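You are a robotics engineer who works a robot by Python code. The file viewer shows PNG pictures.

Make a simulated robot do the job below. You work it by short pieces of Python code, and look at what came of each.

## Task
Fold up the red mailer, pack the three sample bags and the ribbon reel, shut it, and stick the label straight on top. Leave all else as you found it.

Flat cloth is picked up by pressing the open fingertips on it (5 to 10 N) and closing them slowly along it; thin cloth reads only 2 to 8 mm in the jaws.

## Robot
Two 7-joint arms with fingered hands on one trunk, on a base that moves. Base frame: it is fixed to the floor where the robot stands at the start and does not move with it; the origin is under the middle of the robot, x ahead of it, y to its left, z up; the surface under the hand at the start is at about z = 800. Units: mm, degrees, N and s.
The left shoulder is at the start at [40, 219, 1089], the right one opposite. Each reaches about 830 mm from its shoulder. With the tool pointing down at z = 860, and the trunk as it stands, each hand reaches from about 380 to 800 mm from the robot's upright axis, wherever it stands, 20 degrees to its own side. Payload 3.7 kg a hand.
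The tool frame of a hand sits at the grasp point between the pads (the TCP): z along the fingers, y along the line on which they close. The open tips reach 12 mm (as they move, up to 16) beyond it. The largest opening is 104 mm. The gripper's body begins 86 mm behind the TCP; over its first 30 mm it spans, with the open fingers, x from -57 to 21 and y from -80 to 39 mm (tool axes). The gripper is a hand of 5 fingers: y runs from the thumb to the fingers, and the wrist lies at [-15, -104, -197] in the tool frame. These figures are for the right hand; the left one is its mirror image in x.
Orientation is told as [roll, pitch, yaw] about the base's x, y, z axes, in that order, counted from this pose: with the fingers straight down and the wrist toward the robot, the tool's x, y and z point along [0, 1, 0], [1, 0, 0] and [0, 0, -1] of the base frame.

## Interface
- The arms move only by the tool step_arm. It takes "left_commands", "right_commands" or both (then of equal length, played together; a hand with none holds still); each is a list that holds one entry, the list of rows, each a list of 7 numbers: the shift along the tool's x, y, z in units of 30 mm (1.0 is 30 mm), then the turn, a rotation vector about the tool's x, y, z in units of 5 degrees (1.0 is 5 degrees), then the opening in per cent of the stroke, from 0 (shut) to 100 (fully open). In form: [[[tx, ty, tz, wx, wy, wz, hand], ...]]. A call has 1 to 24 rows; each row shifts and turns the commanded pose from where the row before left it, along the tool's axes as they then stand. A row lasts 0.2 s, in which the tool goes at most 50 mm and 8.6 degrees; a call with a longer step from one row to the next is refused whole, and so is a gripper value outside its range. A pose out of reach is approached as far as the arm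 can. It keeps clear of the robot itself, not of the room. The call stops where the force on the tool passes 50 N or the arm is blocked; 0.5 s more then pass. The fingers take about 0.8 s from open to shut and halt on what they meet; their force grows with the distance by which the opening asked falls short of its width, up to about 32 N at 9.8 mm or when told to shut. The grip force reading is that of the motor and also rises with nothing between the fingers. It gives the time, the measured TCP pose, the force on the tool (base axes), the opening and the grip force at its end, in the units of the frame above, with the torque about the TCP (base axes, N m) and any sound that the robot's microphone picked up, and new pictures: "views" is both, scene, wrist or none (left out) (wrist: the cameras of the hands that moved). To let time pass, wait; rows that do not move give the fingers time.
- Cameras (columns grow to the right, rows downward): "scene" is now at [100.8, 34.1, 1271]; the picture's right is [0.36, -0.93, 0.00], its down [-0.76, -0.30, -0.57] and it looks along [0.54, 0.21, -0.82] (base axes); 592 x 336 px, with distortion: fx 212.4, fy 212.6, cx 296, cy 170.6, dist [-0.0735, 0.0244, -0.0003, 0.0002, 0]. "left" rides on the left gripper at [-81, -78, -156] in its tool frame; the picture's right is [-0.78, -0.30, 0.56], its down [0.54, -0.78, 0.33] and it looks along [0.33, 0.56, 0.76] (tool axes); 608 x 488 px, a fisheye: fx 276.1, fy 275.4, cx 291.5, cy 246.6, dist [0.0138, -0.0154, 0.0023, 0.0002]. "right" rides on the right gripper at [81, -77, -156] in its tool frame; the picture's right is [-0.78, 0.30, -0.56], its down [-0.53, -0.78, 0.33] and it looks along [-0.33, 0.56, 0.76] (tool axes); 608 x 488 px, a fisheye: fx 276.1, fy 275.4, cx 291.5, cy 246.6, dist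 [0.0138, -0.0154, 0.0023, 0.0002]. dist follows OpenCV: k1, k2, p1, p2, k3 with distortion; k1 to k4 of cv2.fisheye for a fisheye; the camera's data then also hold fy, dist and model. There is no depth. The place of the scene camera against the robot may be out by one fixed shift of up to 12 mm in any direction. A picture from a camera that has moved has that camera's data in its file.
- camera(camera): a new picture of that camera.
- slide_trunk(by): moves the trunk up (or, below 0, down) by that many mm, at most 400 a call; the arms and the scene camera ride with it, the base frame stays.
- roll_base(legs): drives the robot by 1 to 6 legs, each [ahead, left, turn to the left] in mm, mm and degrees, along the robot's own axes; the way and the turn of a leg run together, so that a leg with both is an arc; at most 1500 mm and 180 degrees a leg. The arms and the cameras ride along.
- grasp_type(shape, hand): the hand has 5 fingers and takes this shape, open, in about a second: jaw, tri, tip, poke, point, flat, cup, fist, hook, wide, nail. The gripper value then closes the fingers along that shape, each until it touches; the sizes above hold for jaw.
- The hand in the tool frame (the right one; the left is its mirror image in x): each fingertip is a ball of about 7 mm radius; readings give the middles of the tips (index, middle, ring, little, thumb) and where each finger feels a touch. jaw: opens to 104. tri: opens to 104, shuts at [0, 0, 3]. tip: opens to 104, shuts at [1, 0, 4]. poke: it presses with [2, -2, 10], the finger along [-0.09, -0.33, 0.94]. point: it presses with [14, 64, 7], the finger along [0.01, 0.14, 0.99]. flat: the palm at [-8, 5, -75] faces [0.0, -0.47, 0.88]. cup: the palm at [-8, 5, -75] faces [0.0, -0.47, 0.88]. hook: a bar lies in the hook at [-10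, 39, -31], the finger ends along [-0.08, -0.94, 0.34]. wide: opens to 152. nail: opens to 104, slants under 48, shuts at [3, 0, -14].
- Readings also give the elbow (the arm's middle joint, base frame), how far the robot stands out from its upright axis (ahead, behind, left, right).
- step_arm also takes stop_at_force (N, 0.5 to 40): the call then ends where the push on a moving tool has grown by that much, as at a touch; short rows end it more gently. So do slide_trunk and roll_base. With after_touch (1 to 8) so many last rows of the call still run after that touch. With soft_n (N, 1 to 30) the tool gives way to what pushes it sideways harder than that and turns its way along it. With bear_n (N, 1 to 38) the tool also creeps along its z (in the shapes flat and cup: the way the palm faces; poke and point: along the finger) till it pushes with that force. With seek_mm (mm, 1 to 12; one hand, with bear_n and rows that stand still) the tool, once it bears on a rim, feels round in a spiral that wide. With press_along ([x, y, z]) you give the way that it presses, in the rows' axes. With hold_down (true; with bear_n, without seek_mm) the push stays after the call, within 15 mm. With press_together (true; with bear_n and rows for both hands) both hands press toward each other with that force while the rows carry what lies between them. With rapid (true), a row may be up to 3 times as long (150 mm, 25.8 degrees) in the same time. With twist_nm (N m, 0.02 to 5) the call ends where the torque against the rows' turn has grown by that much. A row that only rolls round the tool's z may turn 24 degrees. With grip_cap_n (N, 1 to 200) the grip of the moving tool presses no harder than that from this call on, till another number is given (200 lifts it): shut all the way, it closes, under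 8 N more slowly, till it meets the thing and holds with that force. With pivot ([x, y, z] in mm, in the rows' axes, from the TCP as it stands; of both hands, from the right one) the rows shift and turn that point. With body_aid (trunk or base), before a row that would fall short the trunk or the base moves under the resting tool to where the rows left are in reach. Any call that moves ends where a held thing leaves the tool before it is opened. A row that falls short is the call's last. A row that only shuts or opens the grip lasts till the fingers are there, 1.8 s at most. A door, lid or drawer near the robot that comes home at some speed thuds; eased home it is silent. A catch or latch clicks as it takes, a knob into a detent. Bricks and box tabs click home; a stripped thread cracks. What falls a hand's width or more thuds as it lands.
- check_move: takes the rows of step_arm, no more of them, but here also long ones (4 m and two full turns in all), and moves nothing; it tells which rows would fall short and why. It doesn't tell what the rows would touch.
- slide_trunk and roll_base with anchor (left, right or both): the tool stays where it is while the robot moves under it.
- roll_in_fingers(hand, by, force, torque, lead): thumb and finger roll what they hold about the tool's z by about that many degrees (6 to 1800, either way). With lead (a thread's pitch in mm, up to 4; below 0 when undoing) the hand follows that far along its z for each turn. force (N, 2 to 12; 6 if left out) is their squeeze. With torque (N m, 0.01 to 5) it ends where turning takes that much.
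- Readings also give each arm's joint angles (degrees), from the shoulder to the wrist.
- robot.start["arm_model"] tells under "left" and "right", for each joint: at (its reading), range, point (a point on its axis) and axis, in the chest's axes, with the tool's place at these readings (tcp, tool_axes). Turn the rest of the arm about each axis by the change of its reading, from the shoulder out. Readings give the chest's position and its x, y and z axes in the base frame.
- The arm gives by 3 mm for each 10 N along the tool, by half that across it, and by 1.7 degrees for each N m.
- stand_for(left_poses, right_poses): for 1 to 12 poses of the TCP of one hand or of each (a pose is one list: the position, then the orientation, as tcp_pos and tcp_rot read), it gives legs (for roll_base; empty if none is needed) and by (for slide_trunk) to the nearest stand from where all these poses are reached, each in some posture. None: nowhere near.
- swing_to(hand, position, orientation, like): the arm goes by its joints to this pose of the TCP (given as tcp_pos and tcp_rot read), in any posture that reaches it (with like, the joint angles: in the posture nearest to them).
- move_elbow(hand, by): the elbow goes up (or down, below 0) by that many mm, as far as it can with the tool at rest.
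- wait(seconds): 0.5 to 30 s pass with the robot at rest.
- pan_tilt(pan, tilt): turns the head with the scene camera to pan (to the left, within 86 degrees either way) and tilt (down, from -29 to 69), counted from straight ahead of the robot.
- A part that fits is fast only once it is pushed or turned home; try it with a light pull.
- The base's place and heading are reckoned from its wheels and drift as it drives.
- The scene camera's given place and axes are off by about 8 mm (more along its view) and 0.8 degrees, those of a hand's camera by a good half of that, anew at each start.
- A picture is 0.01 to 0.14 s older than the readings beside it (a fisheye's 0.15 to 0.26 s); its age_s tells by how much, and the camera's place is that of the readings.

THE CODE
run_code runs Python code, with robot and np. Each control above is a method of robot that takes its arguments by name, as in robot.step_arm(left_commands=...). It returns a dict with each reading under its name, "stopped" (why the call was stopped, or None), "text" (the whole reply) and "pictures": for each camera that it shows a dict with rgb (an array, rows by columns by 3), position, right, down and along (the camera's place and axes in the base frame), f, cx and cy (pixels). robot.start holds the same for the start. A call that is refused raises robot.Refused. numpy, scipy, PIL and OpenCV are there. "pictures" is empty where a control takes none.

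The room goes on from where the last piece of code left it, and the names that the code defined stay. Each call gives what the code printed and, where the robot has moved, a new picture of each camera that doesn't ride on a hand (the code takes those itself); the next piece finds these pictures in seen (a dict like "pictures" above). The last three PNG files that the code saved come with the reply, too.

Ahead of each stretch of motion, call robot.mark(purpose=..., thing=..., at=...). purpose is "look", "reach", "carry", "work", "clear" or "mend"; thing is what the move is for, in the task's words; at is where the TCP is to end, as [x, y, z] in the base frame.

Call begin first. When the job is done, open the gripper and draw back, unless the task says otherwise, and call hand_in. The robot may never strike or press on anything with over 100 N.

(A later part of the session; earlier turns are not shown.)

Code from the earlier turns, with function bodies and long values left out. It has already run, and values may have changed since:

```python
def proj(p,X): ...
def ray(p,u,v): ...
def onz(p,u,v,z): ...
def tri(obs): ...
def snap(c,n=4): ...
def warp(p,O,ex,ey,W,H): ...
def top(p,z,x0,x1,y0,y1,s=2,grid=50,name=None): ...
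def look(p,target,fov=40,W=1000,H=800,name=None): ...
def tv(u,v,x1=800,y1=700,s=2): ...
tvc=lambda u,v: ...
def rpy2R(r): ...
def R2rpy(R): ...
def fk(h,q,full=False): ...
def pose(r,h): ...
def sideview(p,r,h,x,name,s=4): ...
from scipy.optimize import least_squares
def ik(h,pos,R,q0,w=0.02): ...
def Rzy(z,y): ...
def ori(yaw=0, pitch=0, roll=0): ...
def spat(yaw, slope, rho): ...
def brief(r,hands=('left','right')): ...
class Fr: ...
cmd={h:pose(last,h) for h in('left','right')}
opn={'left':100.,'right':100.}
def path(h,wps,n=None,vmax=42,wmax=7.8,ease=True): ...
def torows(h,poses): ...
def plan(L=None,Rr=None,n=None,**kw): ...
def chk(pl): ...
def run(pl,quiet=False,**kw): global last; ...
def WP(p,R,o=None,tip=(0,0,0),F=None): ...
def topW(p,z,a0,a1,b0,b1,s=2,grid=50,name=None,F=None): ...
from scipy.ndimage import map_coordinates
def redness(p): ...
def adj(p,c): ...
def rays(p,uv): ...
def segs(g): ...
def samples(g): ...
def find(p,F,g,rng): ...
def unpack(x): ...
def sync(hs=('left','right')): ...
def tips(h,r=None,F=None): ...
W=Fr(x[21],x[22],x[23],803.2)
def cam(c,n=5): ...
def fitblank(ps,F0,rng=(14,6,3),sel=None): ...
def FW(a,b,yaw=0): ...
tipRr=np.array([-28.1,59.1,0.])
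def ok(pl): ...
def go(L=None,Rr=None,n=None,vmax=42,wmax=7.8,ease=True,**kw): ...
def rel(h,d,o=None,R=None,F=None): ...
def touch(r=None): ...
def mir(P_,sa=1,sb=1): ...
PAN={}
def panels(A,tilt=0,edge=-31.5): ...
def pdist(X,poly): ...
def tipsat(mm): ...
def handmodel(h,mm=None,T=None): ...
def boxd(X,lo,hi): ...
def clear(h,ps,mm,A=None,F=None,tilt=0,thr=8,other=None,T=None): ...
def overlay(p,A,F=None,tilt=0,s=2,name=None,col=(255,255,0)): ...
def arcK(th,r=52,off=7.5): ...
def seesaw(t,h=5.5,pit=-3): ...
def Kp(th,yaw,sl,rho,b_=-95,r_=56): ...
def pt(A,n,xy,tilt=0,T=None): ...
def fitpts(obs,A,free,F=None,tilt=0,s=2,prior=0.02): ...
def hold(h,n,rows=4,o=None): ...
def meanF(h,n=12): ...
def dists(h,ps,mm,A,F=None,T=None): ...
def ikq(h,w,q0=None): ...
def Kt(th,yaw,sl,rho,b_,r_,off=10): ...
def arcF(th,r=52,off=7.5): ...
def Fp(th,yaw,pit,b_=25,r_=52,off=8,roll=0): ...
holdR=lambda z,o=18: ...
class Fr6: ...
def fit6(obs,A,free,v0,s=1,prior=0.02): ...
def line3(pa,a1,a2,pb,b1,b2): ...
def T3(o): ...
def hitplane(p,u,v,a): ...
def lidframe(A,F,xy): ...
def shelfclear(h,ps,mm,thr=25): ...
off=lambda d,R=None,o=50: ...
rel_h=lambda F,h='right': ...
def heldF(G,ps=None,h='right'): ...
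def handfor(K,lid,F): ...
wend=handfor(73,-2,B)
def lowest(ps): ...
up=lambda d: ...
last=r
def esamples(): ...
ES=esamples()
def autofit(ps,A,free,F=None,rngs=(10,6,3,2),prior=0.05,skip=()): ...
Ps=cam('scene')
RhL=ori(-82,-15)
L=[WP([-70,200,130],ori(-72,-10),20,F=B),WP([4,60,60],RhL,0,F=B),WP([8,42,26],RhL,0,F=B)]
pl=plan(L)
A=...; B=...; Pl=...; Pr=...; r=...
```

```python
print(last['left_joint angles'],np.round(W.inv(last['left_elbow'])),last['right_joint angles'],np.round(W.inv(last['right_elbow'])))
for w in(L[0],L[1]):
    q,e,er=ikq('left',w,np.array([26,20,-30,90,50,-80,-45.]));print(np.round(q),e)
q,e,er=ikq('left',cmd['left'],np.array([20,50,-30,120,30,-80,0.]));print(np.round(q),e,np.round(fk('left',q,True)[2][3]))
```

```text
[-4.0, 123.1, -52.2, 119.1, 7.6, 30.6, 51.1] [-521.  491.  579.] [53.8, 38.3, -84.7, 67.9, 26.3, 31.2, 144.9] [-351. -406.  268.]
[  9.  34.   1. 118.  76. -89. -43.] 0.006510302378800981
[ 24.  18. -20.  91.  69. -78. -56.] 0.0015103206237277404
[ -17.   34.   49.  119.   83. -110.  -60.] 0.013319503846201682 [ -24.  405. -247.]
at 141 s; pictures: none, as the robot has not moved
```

```python
def fkb(h,q):
    Rc=np.array(last['chest axes']).T;t,R,Pj,_=fk(h,q,True);c=np.array(last['chest position'])
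    return (c+Rc@t,Rc@R),Pj@Rc.T+c
def simswing(h,w,qlike,mm=104,A_=None,thr=40):
    q0=np.array(last[h+'_joint angles']);q1,e,_=ikq(h,w,np.array(qlike,float));print('goal',np.round(q1),round(e,1))
    for t in np.linspace(0,1,9):
        ps,Pj=fkb(h,q0+(q1-q0)*t);print('  ',np.round(W.inv(ps[0])),'elbow',np.round(W.inv(Pj[3])),clear(h,ps,mm,A_ or A,thr=thr))
    return q1
w1=WP([-90,215,135],ori(-72,-10),100,F=B)
q1=simswing('left',w1,[10,60,-40,115,50,-50,0])
```

```text
goal [ 10.  67. -19. 121.  95. -57. -41.] 0.0
   [-335.  399.  129.] elbow [-519.  491.  580.] 
   [-273.  387.  121.] elbow [-524.  509.  547.] 
   [-227.  379.  118.] elbow [-526.  522.  512.] 
   [-197.  370.  114.] elbow [-527.  530.  475.] 
   [-182.  356.  108.] elbow [-526.  534.  438.] 
   [-180.  331.  103.] elbow [-523.  534.  401.] 
   [-187.  296.  103.] elbow [-518.  529.  364.] 
   [-203.  254.  113.] elbow [-510.  519.  328.] 
   [-226.  210.  135.] elbow [-502.  506.  295.]
at 141 s; pictures: none, as the robot has not moved
```

```python
r=robot.swing_to(hand='left',position=[float(v) for v in w1[0]],orientation=[float(v) for v in R2rpy(w1[1])],like=[float(v) for v in q1]);last=r;brief(r,['left']);sync(['left']);print(r['left_joint angles'])
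L=[WP([-10,90,85],ori(-80,-14),0,F=B),WP([6,48,50],RhL,0,F=B),WP([8,42,26],RhL,0,F=B)]
pl=plan(L);print([clear('left',p_,p_[2],A,thr=14) for p_ in pl['left']])
if ok(pl):
    r=run(pl);print(r['left_fingertips'],r['left_joint angles'])
    Pl=cam('left');Pr=cam('right');A,B=autofit([Pl,Pr],A,['a','b','yaw','K','lid'],B);overlay(Pl,A,name='a.png');overlay(Pr,A,name='b.png')
```

```text
t 145.4 stopped None
  left pos [189.0, 681.4, 938.2] rot [0.1, -10.0, -64.8] F [0.5, 0.3, -0.1] open 97.0 grip 0.1
[10.1, 66.6, -19.1, 121.6, 94.8, -56.9, -40.7]
['', '', '', '', '', '', '', '', '']
left W [-123.9   38.2   24.7] err [-0.8 -1.  -1.3] 0.1 F [-0.2 -0.6  0.1] open 5.9 grip 0.1
time: 147.8 | right_touch: [[5.7, 1.6, 4.0], [-10.1, -0.1, 3.6], [-25.8, -1.4, -1.2], [-42.0, -3.5, -13.6], [-0.4, -1.7, 1.2]] | left joints allow a turn about the tool's z of: [140.0, -120.0]
[[-5.6, 7.2, 5.0], [10.2, 7.6, 3.4], [28.0, 8.6, -0.6], [43.3, 14.1, -11.8], [-0.7, -15.2, 2.0]] [31.3, 27.3, -41.5, 86.3, 80.3, -59.6, -55.3]
{'a': -131.1, 'b': -10.2, 'yaw': 1.5, 'K': 69.3, 'lid': 2.3} med 0.66 {'F': 12, 'tuck': 29, 'eFL': 1, 'eFR': 6, 'eKR': 5, 'iR': 9, 'dR': 6, 'eKL': 1, 'iL': 1, 'dL': 10}
at 148 s; pictures: scene, a.png, b.png
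```

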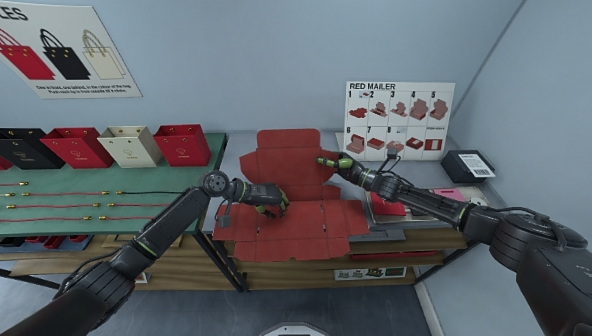

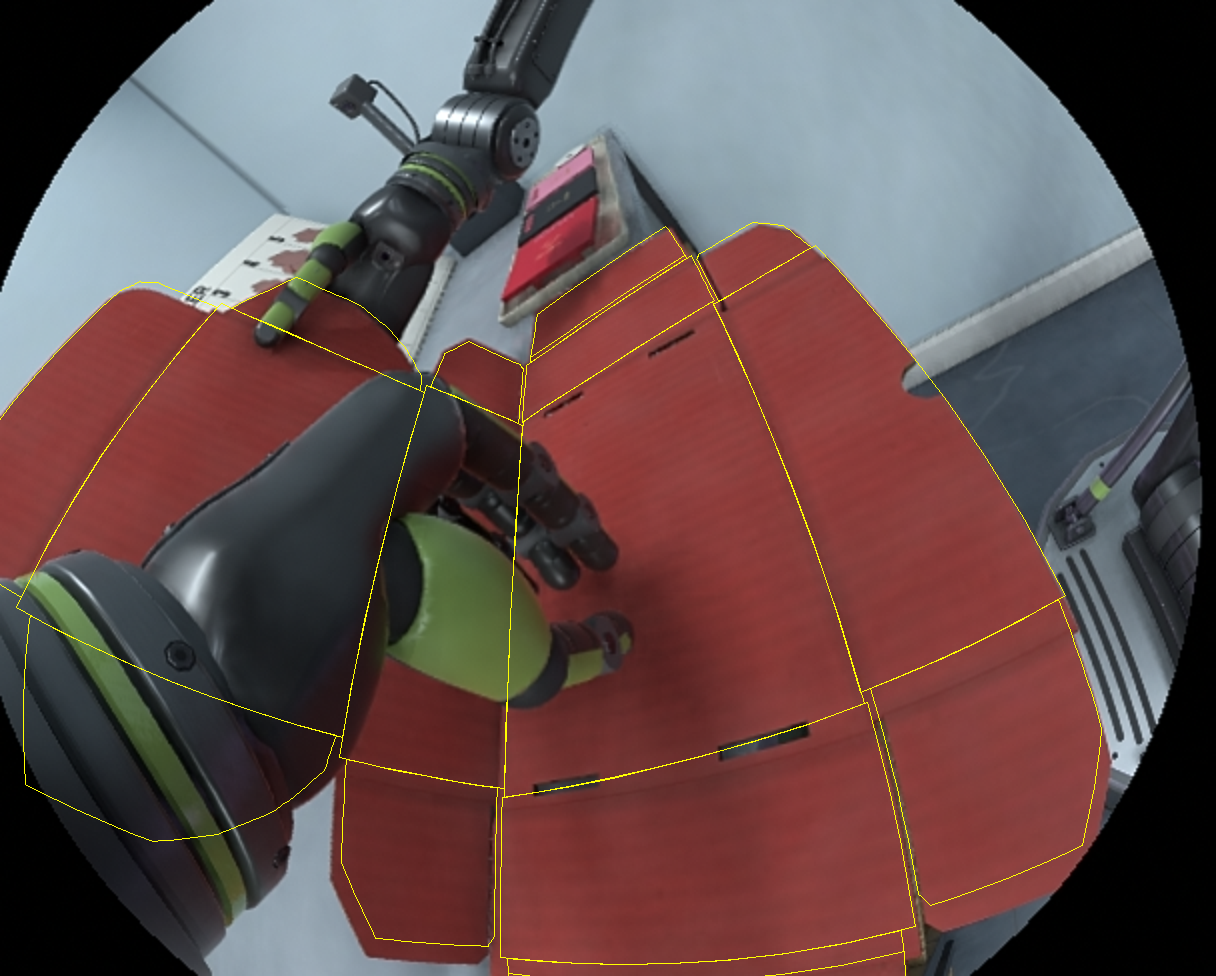

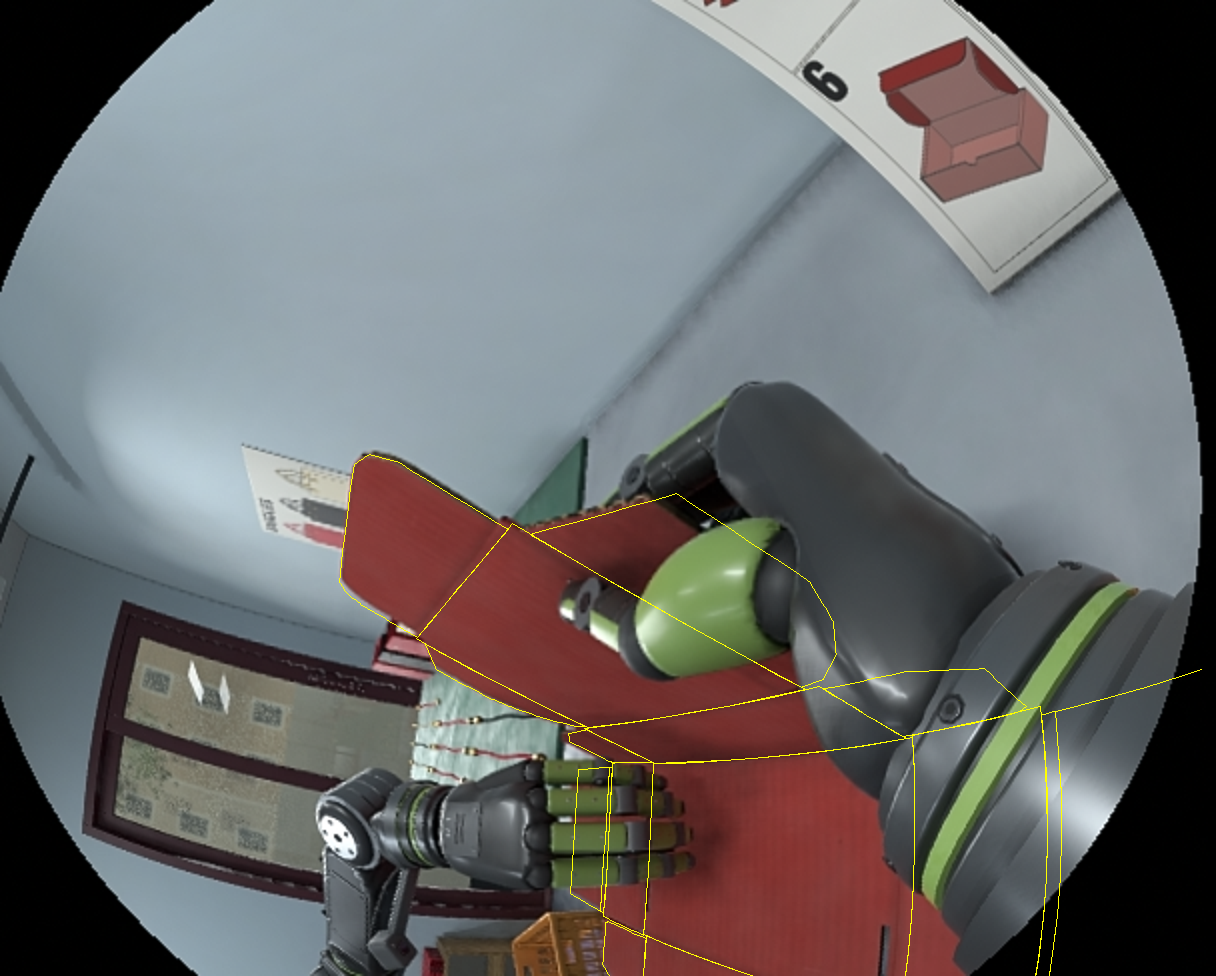

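```python
obs=[(Pl,'base',(-35,101.5),763,741),(Pl,'base',(35,101.5),566,785),(Pl,'base',(-35,-101.5),671,343),(Pl,'base',(35,-101.5),563,404),(Pl,'eKL',(111.5,167),368,957),(Pl,'lid',(259,-97.5),210,308),(Pr,'lid',(259,-97.5),504,519),(Pr,'lid',(131,97.5),584,727),(Pl,'F',(-129.5,105),1078,630),(Pl,'F',(-129.5,-105),825,256)]
A,B,_=fitpts(obs,A,['a','b','yaw','K','lid','F'])
sync(['left']);Rcmd={'left':B.R@RhL}
robot.mark(purpose="work",thing="red mailer: hold the base down",at=[float(v) for v in B.p([8,42,10])])
r=go([WP([8,42,14],RhL,0,F=B)],n=3)
r=hold('left',22,8)
print(np.round(tips('left',F=B),1),r['left_fingertips'],W.R.T@np.array(r['right_ft_force']))
```

```text
{'a': -132.0, 'b': -2.8, 'yaw': 1.0, 'K': 68.7, 'lid': 1.7, 'F': -3.5} res [1.9 1.3 0.7 2.4 2.7 4.  5.5 0.4 1.4 0.7]
left W [-124.6   39.5   13.9] err [ 0.1  0.2 -0.1] 0.2 F [-0.5  0.3 -0.3] open 0.0 grip 31.9
time: 149.5 | right_touch: [[6.3, 2.7, 4.4], [-9.4, -0.1, 3.5], [-27.9, -1.4, -1.7], [-41.9, -2.6, -13.7], [0.6, -2.1, 1.5]] | left joints allow a turn about the tool's z of: [140.0, -120.0]
left W [-121.5   41.2   10.6] err [ 3.2  1.9 -3.4] 1.0 F [-0.6  2.7 21.8] open 0.0 grip 32.5
time: 151.3 | left_mean force: [-0.72, 1.95, 16.05] | left_still pressing with: 22 | right_mean force: [-1.25, 0.71, -6.52] | right_touch: [[6.1, 0.1, 2.8], [-10.3, 0.7, 2.8], [-27.5, -0.9, -2.7], [-43.3, -1.6, -11.6], [0.8, -2.3, 1.6]] | left joints allow a turn about the tool's z of: [130.0, -110.0]
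[[ 5.4 37.   7.1]
 [18.8 43.1  8.9]
 [38.8 44.2 12.5]
 [53.9 47.3 23.5]
 [10.4 44.  11.5]] [[-6.8, 4.7, 4.9], [7.4, 1.3, 2.2], [27.4, 4.1, -0.7], [42.8, 6.2, -11.4], [-0.8, 0.0, -0.9]] [-1.21016632  0.93032117 -9.3       ]
at 151 s; pictures: scene
```

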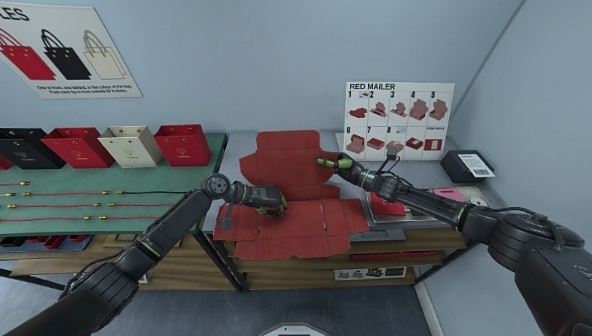

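```python
robot.mark(purpose="clear",thing="red mailer: lid",at=[float(v) for v in cmd['right'][0]+B.R@np.array([-3,-105,0])])
p0,R0_=cmd['right']
pl={'right':[(p0,R0_,35),(p0,R0_,40)]+[(a,b,45) for a,b,o in path('right',[rel('right',[-3,-105,0],F=B)],n=5)]}
if ok(pl): r=run(pl)
sync(['right']);print(W.R.T@np.array(r['left_ft_force']))
Pl=cam('left');Pr=cam('right');overlay(Pl,A,name='a.png');overlay(Pr,A,name='b.png')
midJ=np.array([-10.9,58.8,4.2])
def FpR(th,yaw,pit,b_=-30,r_=50,off=8.5,roll=0):
    a,z=arcF(th,r_,off);return WP([a,b_,z],ori(yaw,pit,roll),100,midJ,B)
preF=WP([-160,-45,-14],ori(40,-45),100,midJ,B)
q=np.array([-20,40,-20,115,10,-20,10.])
for w in(preF,FpR(0,40,-45),FpR(45,40,-42),FpR(90,38,-32),FpR(133,35,-22)):
    q,e,_=ikq('right',w,q);print(np.round(q),round(e,1))
wsw=WP([-185,-130,70],ori(45,-40),100,midJ,B)
q1=simswing('right',wsw,[-10,40,-20,115,10,-20,10.])
```

```text
right W [  -9.3 -191.4  145.1] err [ 0.9  0.4 -2.4] 0.5 F [-0.5  0.6  0. ] open 46.0 grip 0.0
time: 155.3 | left_still pressing with: 22 | right joints allow a turn about the tool's z of: [20.0, -40.0]
[ 0.04334627  3.31332478 22.1       ]
[-29.  32. -33. 103.   3.  20.   4.] 0.0
[-21.  30. -36. 101.   4.  15.   6.] 0.0
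[-22.  33. -34. 112.   5.   3.   7.] 0.0
[-15.  33. -34. 122.   8. -21.  10.] 0.0
[ -5.  29. -35. 122.  11. -42.  11.] 0.0
goal [-45.  57. -17. 124.  11.  17.  12.] 0.0
   [  -9. -194.  146.] elbow [-363. -435.  285.] 
   [ -65. -166.   95.] elbow [-399. -441.  251.] table:palm 32, tray:palm 6, eKR:lit 28, iR:palm 35, dR:idx 17
   [-120. -147.   59.] elbow [-440. -446.  227.] table:palm 9, tray:palm -15, K:mid 34, eKR:lit -1, oR:lit 11, sR:lit 11, iR:palm 7, dR:idx 25
   [-172. -136.   35.] elbow [-485. -452.  212.] table:palm 2, tray:palm 13, base:ring 29, F:thb 28, eFR:thb 20, oR:lit -0, sR:lit 1, iR:palm -1
   [-218. -132.   21.] elbow [-530. -458.  207.] table:lit 3, tray:palm 36, base:ring 26, F:thb 18, eFR:thb 12, oR:lit 1, sR:lit 3, iR:lit 5
   [-260. -134.   14.] elbow [-574. -464.  213.] table:lit 31, base:ring 31, F:mid 32, eFR:lit 12, oR:lit 11, sR:lit 13, iR:lit 15
   [-296. -142.   14.] elbow [-614. -469.  227.] eFR:ring 29
   [-328. -152.   21.] elbow [-649. -475.  250.] 
   [-356. -163.   35.] elbow [-677. -481.  279.]
at 155 s; pictures: scene, a.png, b.png
```

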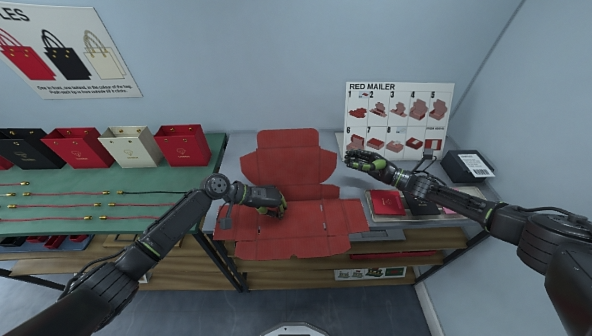

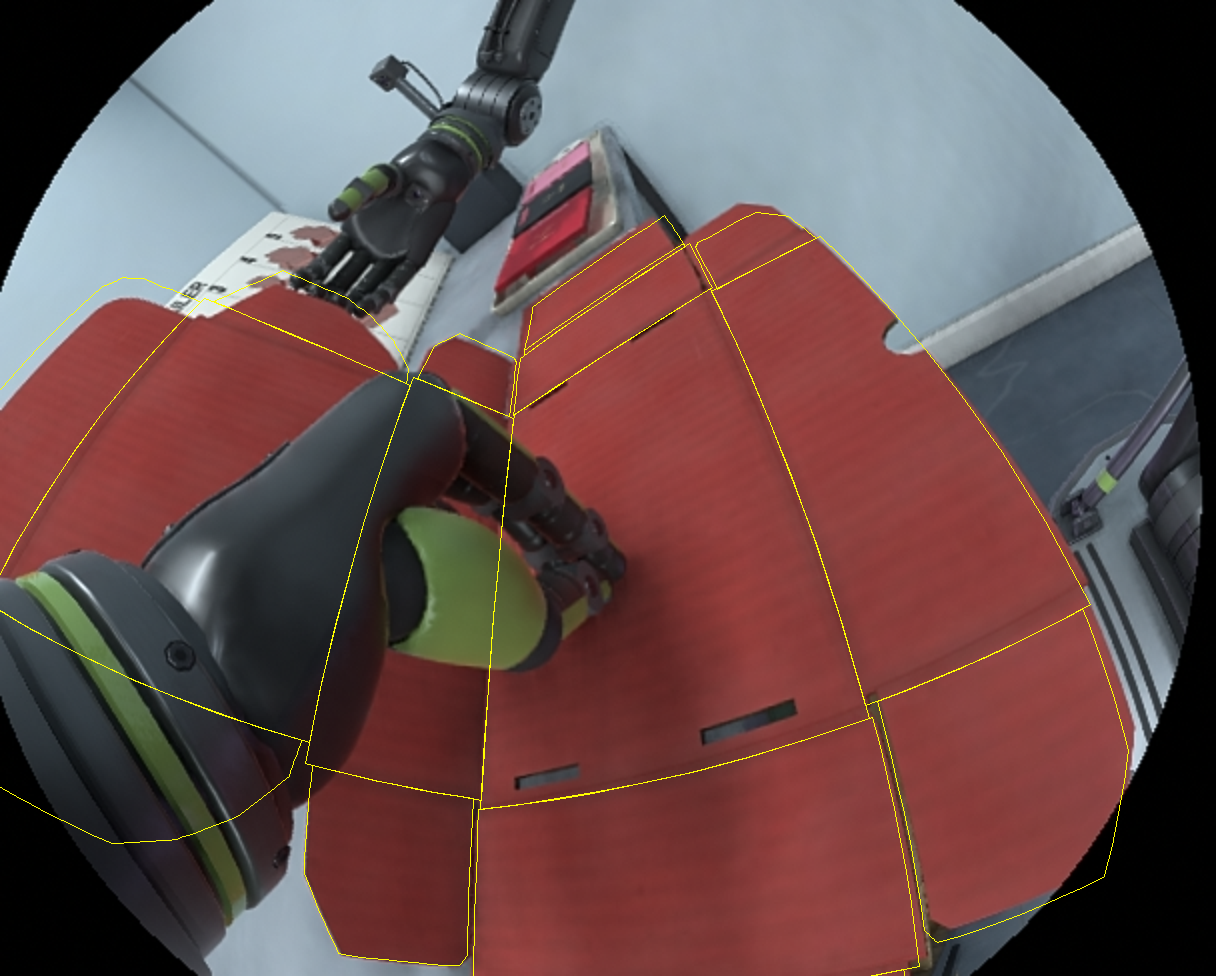

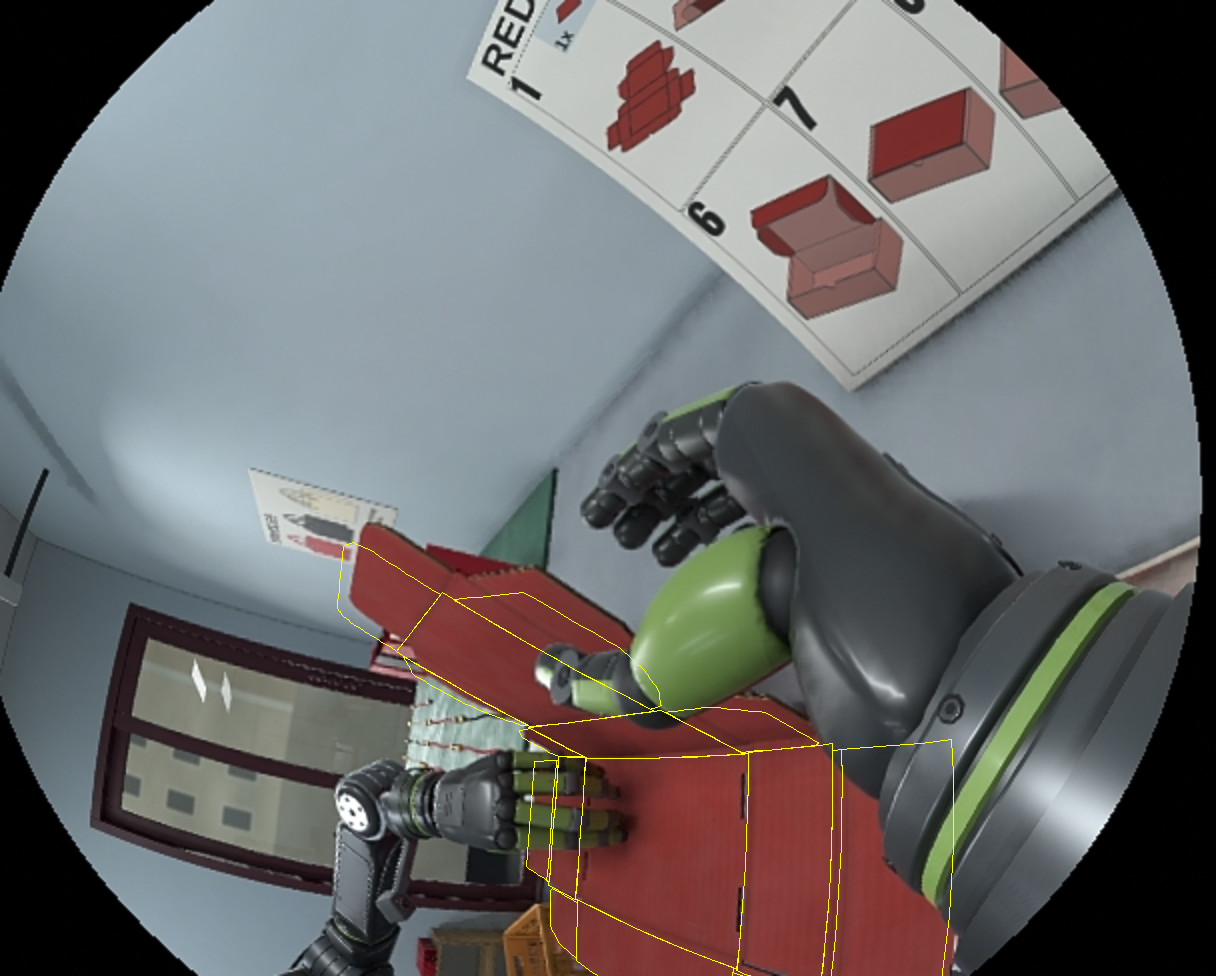

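```python
obs=[(Pl,'base',(-35,101.5),748,722),(Pl,'base',(35,101.5),547,776),(Pl,'base',(-35,-101.5),654,326),(Pl,'base',(35,-101.5),549,394),(Pl,'eKL',(111.5,167),336,953),(Pl,'lid',(259,-97.5),196,315),(Pl,'dR',(233,-152),279,285),(Pr,'lid',(259,-97.5),462,573),(Pr,'dR',(233,-152),532,568),(Pr,'tuck',(313,-84),372,524),(Pr,'base',(35,-101.5),743,796),(Pr,'base',(-35,-101.5),739,909),(Pr,'eKR',(111.5,-167),815,725),(Pl,'F',(-129.5,105),1085,590),(Pl,'F',(-129.5,-105),808,228)]
A,B,_=fitpts(obs,A,['a','b','yaw','K','lid','F','dR','eKR'])
preF=WP([-160,-45,-14],ori(40,-45),100,midJ,B)
robot.mark(purpose="reach",thing="red mailer: under the front wall",at=[float(v) for v in preF[0]])
Rr=[WP([20,-205,150],spat(75,25,0),70,F=B),WP([-140,-150,110],ori(55,-50,20),100,midJ,B),WP([-178,-75,35],ori(43,-46),100,midJ,B),preF]
pl=plan(None,Rr);print([clear('right',p_,p_[2]*1.04,A,thr=18,other=('left',pose(last,'left'),0)) for p_ in pl['right']]);print(ok(pl))
```

```text
{'a': -129.9, 'b': -4.9, 'yaw': 1.8, 'K': 73.1, 'lid': -9.1, 'F': -0.1, 'dR': -1.0, 'eKR': 6.3} res [ 1.2  0.6  0.8  1.1  3.   2.6  0.5  4.2  1.1  4.4  2.6  3.2 27.   2.6
  1.1]
['', '', '', '', '', '', '', '', '', '', '', '', '', '', '', '', '', '', '', '', '', '', '', '', 'F:lit 16']
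True
at 155 s; pictures: scene
```

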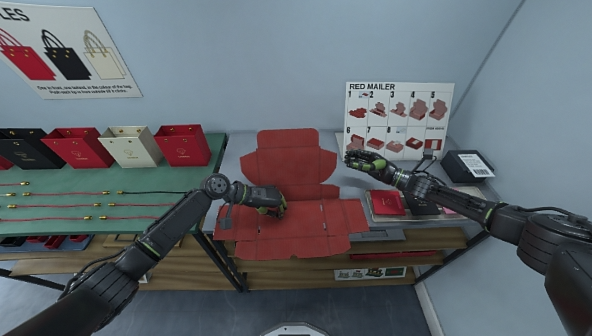

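```python
r=go(None,Rr,n=24);sync(['right'])
print(np.round(tips('right',F=B),1),r['right_joint angles'])
foldF=[WP([-125,-35,-13],ori(38,-45),100,midJ,B),FpR(5,36,-45,r_=52),FpR(30,35,-44),FpR(60,35,-39),FpR(90,33,-32),FpR(115,30,-26),FpR(136,28,-20)]
for w,th in zip(foldF,(0,5,30,60,90,115,135)): print(th,clear('right',w,104,dict(A,F=th),thr=10,other=('left',pose(last,'left'),0)),'|',clear('left',pose(last,'left'),0,dict(A,F=th),thr=15))
Pr=cam('right');overlay(Pr,A,name='b.png');
```

```text
right W [-331.   -80.   -49.4] err [-2.  -3.5  3.2] 0.2 F [ 0.  -0.8  0.2] open 101.7 grip 0.0
time: 161.1 | left_still pressing with: 22 | right joints allow a turn about the tool's z of: [60.0, -110.0]
[[-173.5  -36.   -10.4]
 [-162.3  -48.6  -11. ]
 [-152.3  -62.8   -7.7]
 [-154.7  -84.4    3.4]
 [-235.5  -95.1  -92.5]] [-28.4, 33.9, -32.3, 103.3, 1.3, 20.7, 8.3]
0 F:ring -8 | table:thb 1, base:thb -2, K:lit 14
5 F:ring -8 | table:thb 1, base:thb -2, K:lit 14
30 F:ring -8 | table:thb 1, base:thb -2, K:lit 14
60 F:ring -8 | table:thb 1, base:thb -2, K:lit 14
90 F:ring -7 | table:thb 1, base:thb -2, K:lit 14
115 F:ring -4 | table:thb 1, base:thb -2, K:lit 14
135 F:ring -2 | table:thb 1, base:thb -2, F:then 10, K:lit 14
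at 161 s; pictures: scene, b.png
```

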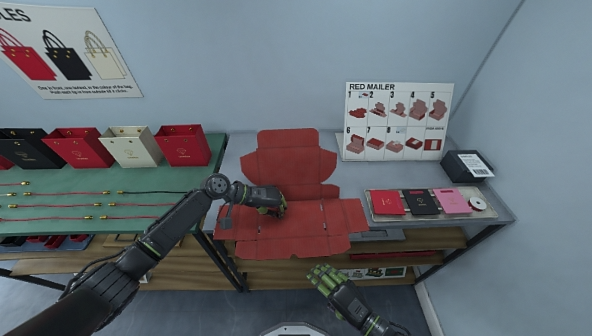

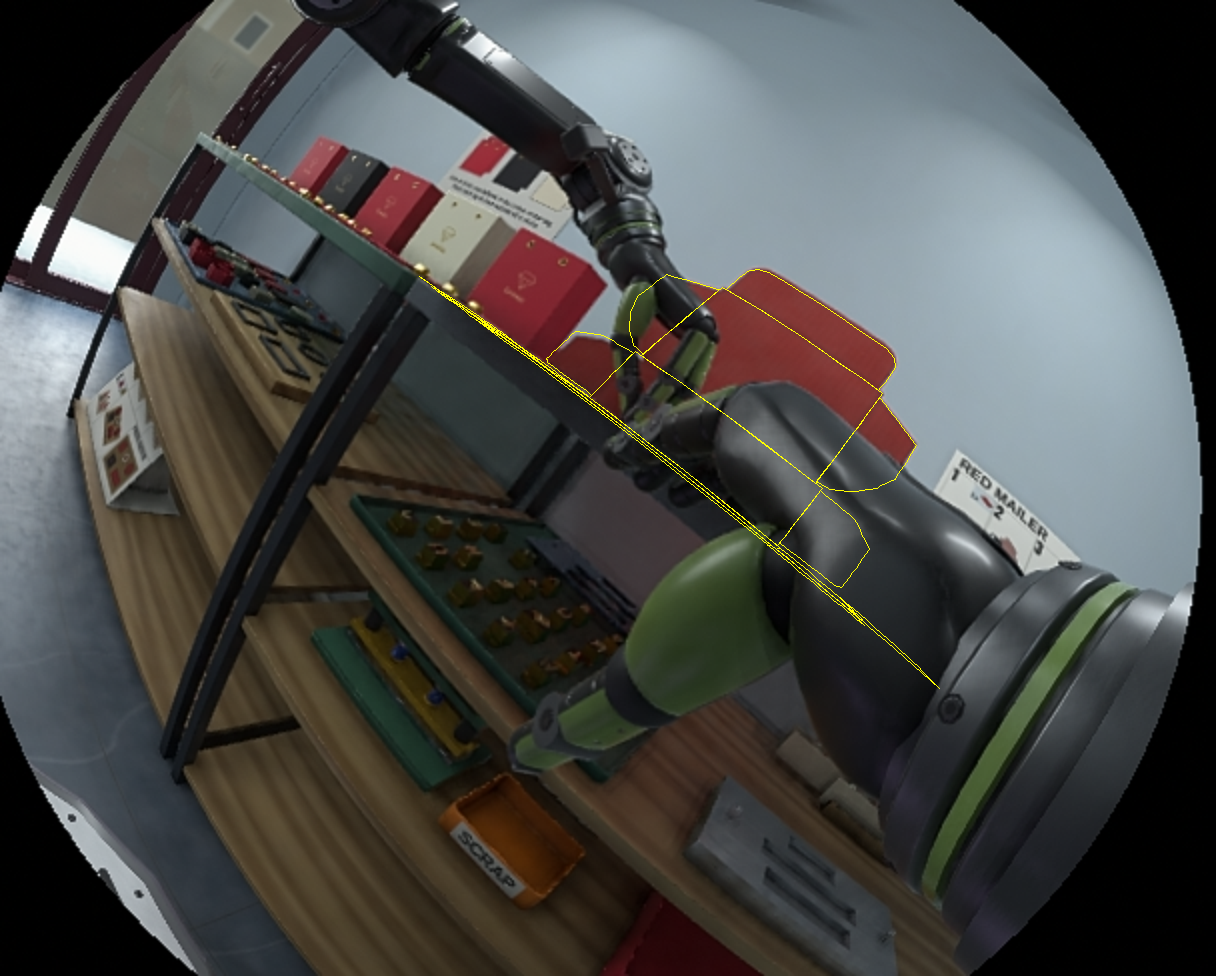

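```python
def FpR(th,yaw,pit,b_=-42,r_=51,off=9,roll=0):
    a,z=arcF(th,r_,off);return WP([a,b_,z],ori(yaw,pit,roll),100,tipRr,B)
foldF=[WP([-142,-55,-17],ori(38,-46),100,tipRr,B),WP([-120,-45,-16],ori(36,-46),100,tipRr,B),FpR(10,35,-45),FpR(35,34,-44),FpR(62,33,-39),FpR(90,31,-32),FpR(115,29,-26),FpR(134,27,-20)]
robot.mark(purpose="work",thing="red mailer: fold the front wall up and overfold it",at=[float(v) for v in foldF[-1][0]])
r=go(None,foldF,n=22)
print(np.round(tips('right',F=B),1),W.R.T@np.array(r['left_ft_force']))
Pl=cam('left');Pr=cam('right');overlay(Pl,dict(A,F=130),name='a.png');overlay(Pr,dict(A,F=130),name='b.png');
```

```text
right W [-225.9  -46.3   25.1] err [2.4 3.9 3.2] 0.5 F [-2.7  0.8  0.6] open 101.7 grip 0.1
time: 166.0 | left_still pressing with: 22 | right_touch: [-, -, [-31.9, 67.3, 5.2], -, -] | right joints allow a turn about the tool's z of: [30.0, -300.0]
[[ -50.1   -7.5   42.5]
 [ -42.3  -22.4   41.9]
 [ -32.9  -36.3   46.7]
 [ -35.7  -55.3   63.5]
 [-146.7  -63.6    2. ]] [ 2.26475417  1.47339355 21.6       ]
at 166 s; pictures: scene, a.png, b.png
```

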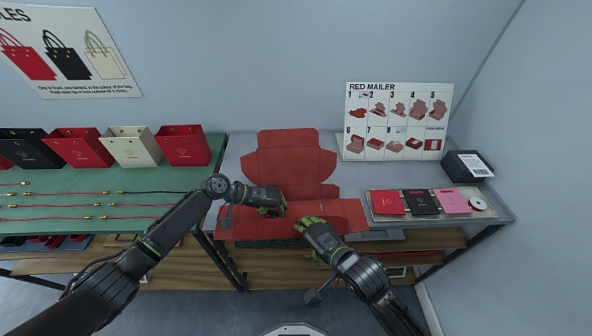

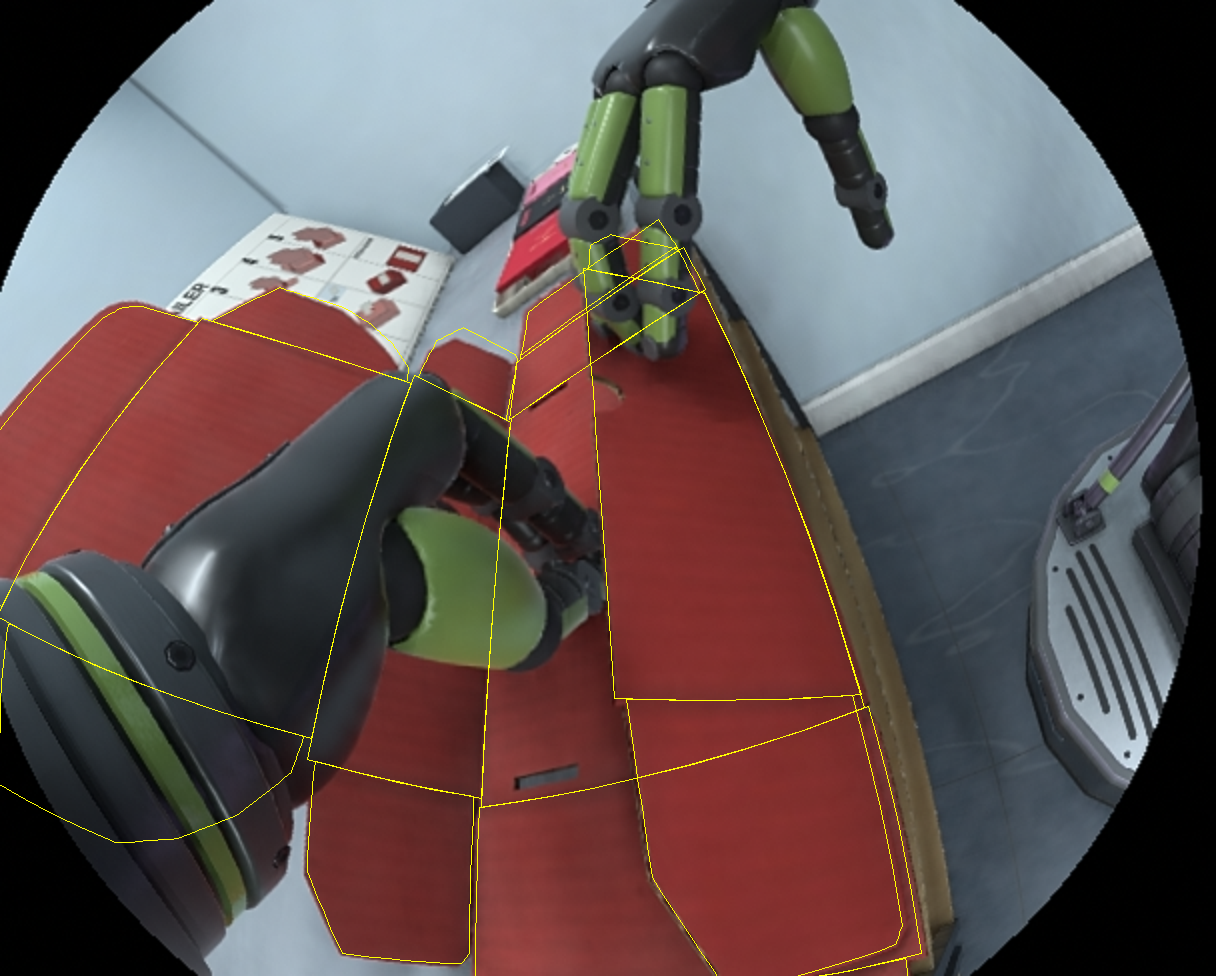

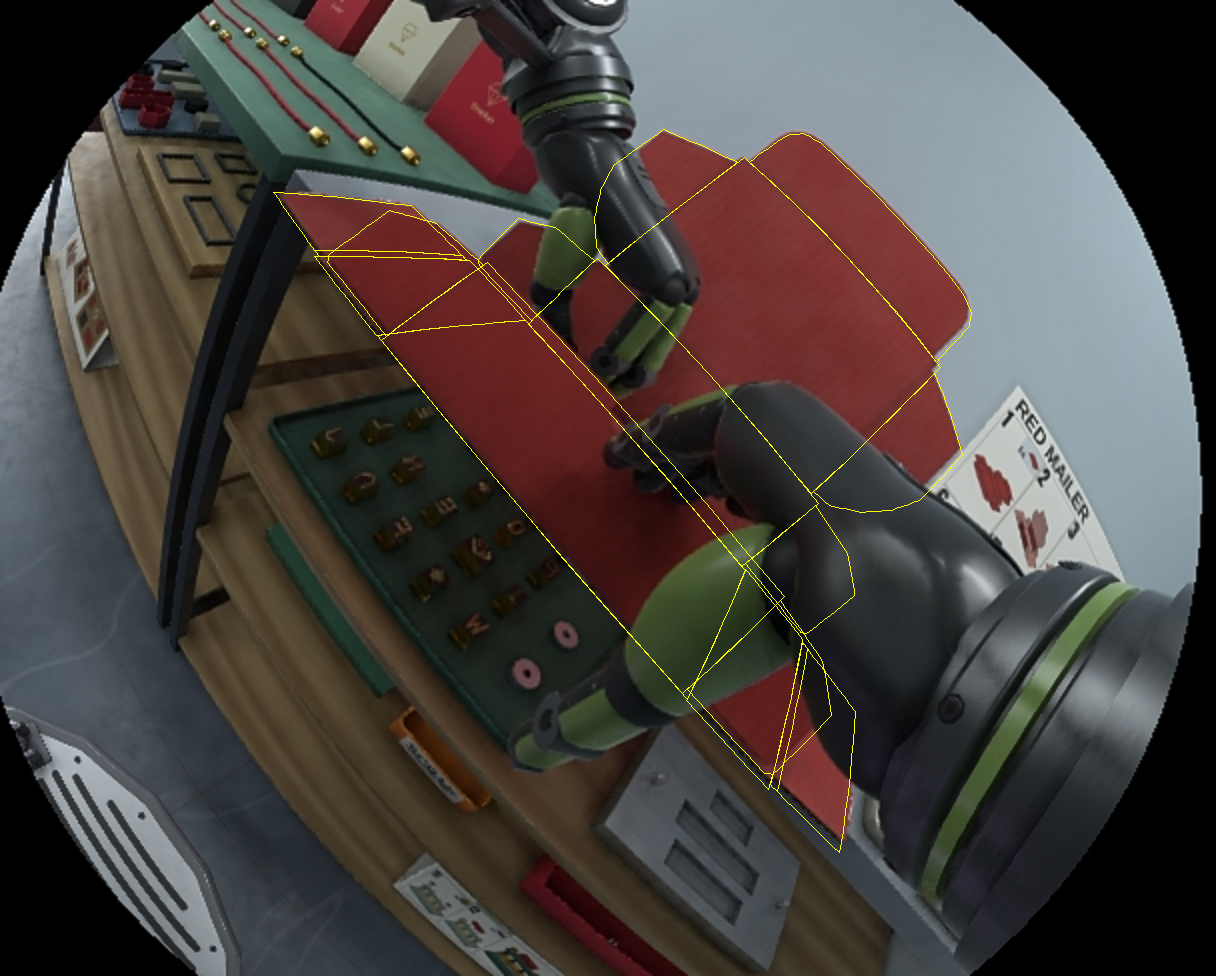

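```python
w=FpR(144,27,-18,r_=48)
r=run({'right':path('right',[w],n=3)+[w]*8})
Pl=cam('left');overlay(Pl,dict(A,F=136),name='c.png')
robot.mark(purpose="clear",thing="red mailer: front wall",at=[float(v) for v in B.p([-125,-100,45])])
r=go(None,[FpR(115,29,-24,r_=49),FpR(85,32,-28,r_=50),WP([-108,-70,48],ori(35,-30),100,tipRr,B),WP([-122,-100,48],ori(38,-30),100,tipRr,B)],n=10)
sync(['right'])
Pl=cam('left');Pr=cam('right');overlay(Pl,dict(A,F=72),name='a.png');overlay(Pr,dict(A,F=72),name='b.png');
```

```text
right W [-222.4  -45.5   22.7] err [1.9 4.8 6.3] 1.3 F [-1.3 -0.2  6.5] open 101.7 grip 0.0
time: 168.4 | left_mean force: [2.96, 1.48, 20.7] | left_still pressing with: 22 | right_mean force: [-2.61, -0.84, 6.51] | right_touch: [-, -, [-30.3, 65.9, 6.2], -, -] | right joints allow a turn about the tool's z of: [30.0, -290.0]
right W [-306.3 -121.8   17.3] err [-0.2 -1.9 -1.2] 1.0 F [-0.3  0.2  0.2] open 101.7 grip 0.1
time: 170.9 | left_still pressing with: 22 | right joints allow a turn about the tool's z of: [50.0, -30.0]
at 171 s; pictures: scene, c.png, a.png, b.png
```

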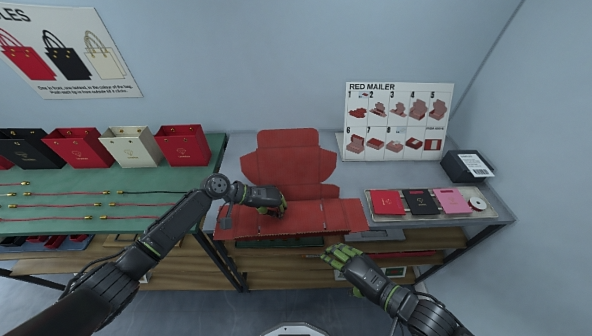

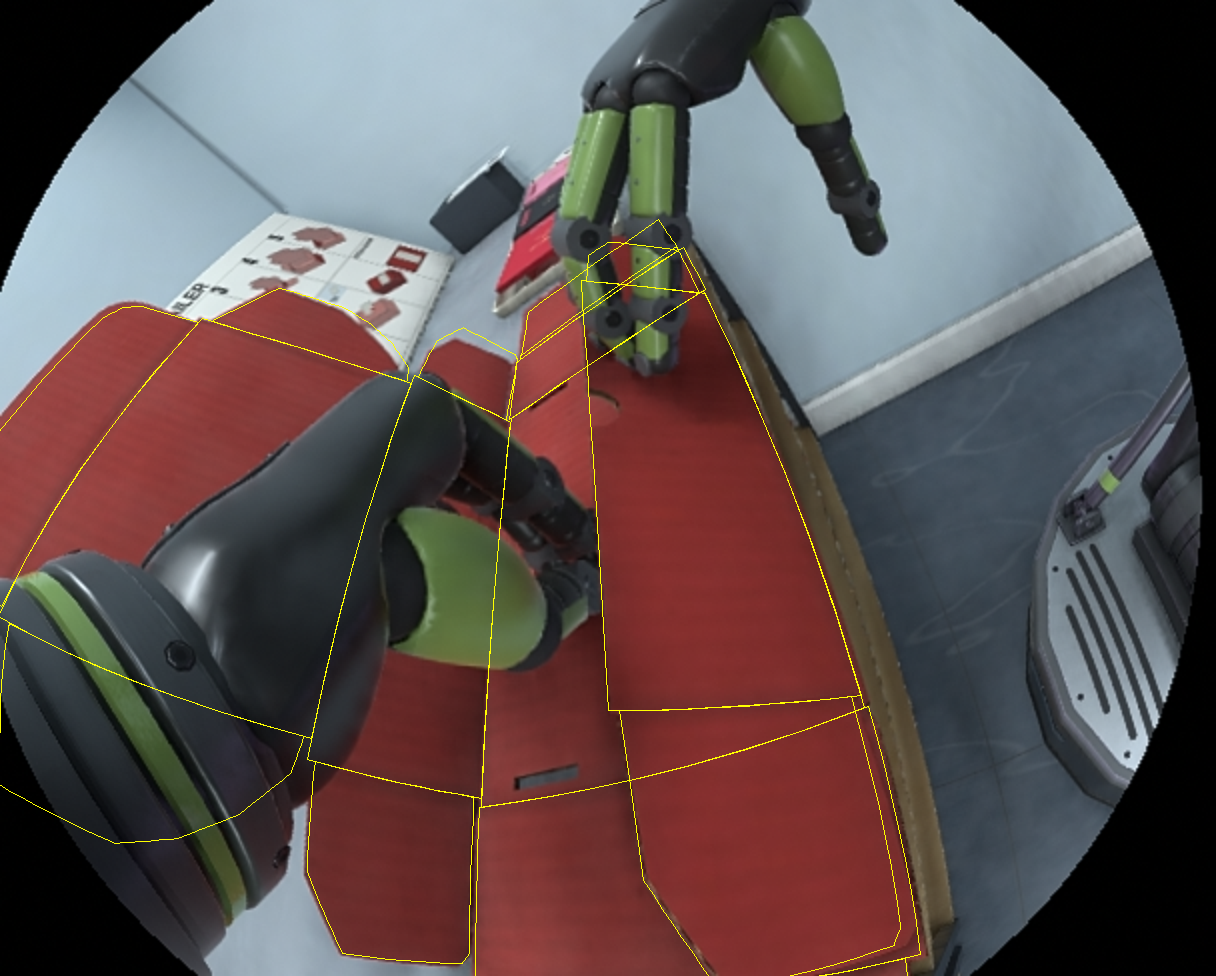

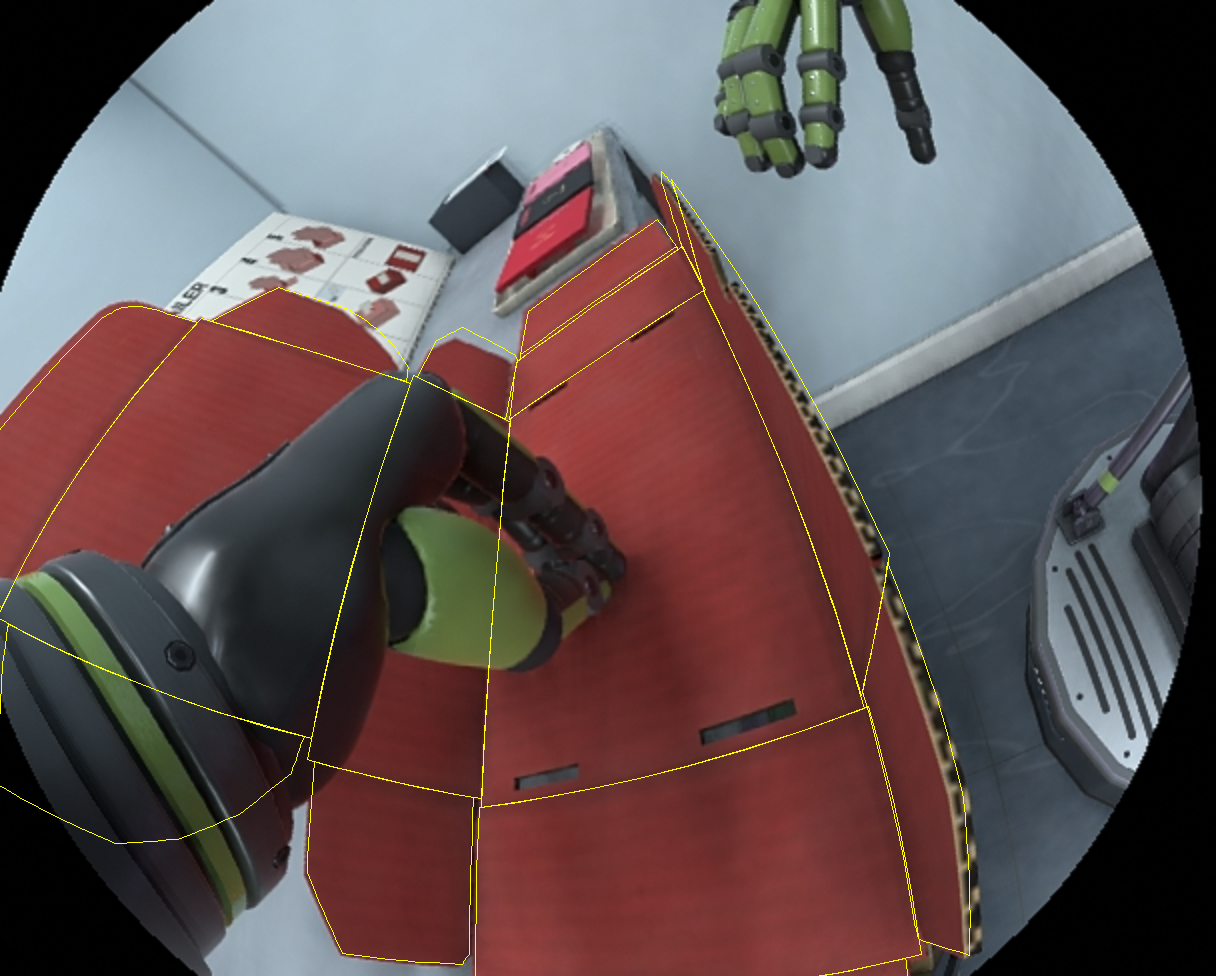

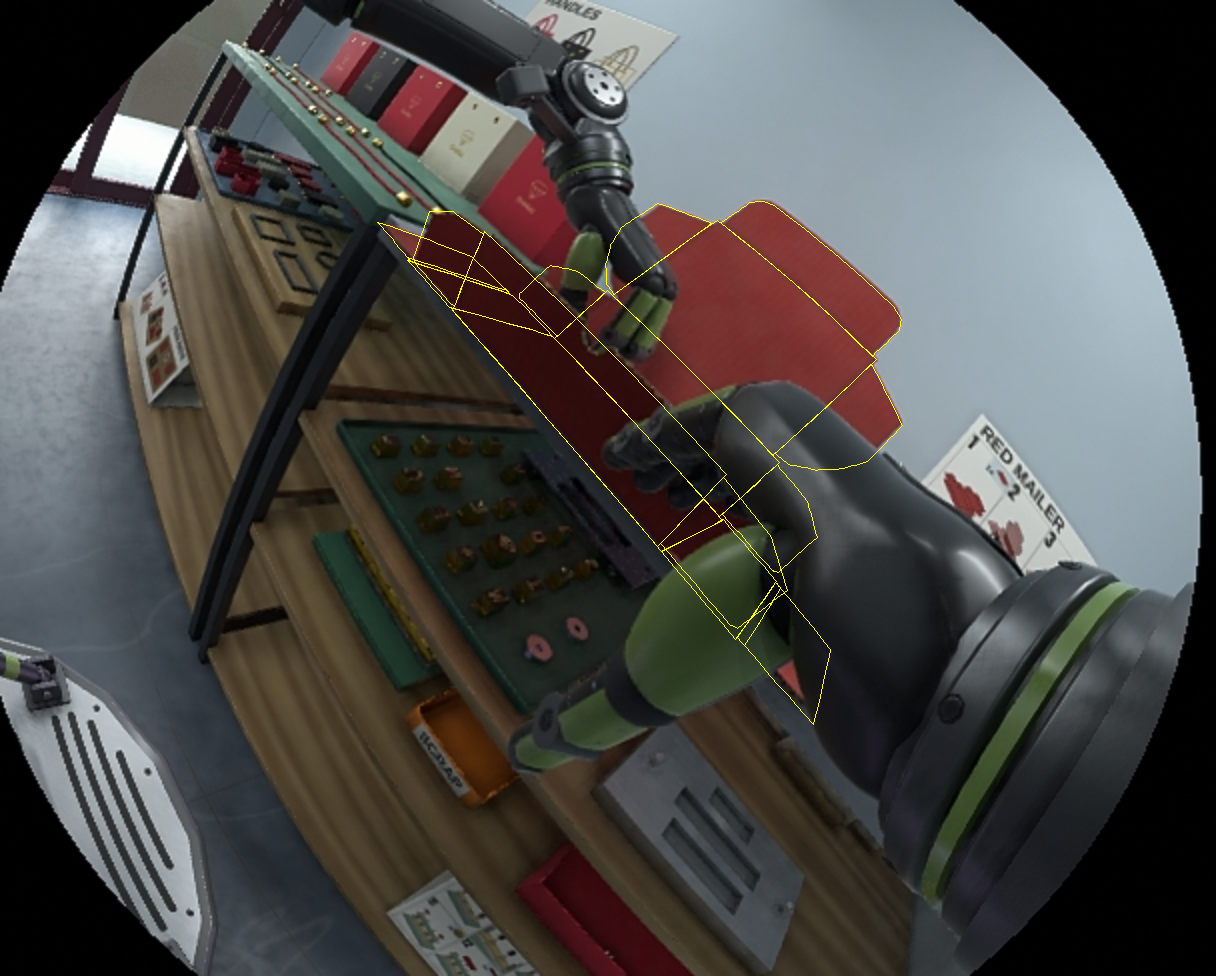

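```python
A.update(F=73,K=72,lid=-8,eKR=6,dR=0)
def pushsim(h,poses,A0,name,thr=3,other=None,mmf=1.04,rest=None):
    A1=dict(A0);out=[]
    for p_ in poses:
        N_,X,r=handmodel(h,p_[2]*mmf);X=B.inv(p_[0]+X@p_[1].T);e=A1.get(name,0)
        def d(e): return (pdist(X,panels(dict(A1,**{name:e}))[0][name])-1.5-r)
        while d(e).min()<0 and e<175: e+=2
        if rest is not None:
            while e>rest and d(e-2).min()>0: e-=2
        A1[name]=e
        out.append(f"{e:.0f}{'*'+N_[d(e).argmin()] if d(e).min()<3 else ''} ["+', '.join(s for s in clear(h,p_,p_[2]*mmf,A1,thr=thr,other=other).split(', ') if s and not s.startswith(name))+']')
    print(' '.join(out));return A1
ring50=tipsat(52)[2]
def E(a,b_,z,yaw,pit=-18,o=50): return WP([a,b_,z],ori(yaw,pit),o,ring50,B)
earF=[E(-112,-148,36,55,-20),E(-66,-150,33,70),E(-32,-136,33,82),E(-12,-110,35,92),E(0,-76,38,100)]
pl=plan(None,earF,vmax=20,wmax=5);oth=('left',pose(last,'left'),0)
pushsim('right',pl['right'],dict(A,F=80),'eFR',other=oth,thr=6);print(ok(pl))
```

```text
0 [] 0 [] 0 [] 0 [] 0 [] 0 [] 6*lit [] 20*lit [] 34*lit [] 46*lit [] 58*ring [] 70*ring [iR:thb 3] 84*mid [iR:thb 3] 102*idx [oR:thb 5, sR:thb 4, iR:thb 5] 116*idx [oR:thb 6] 130*idx [] 134*idx []
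True
at 171 s; pictures: scene
```

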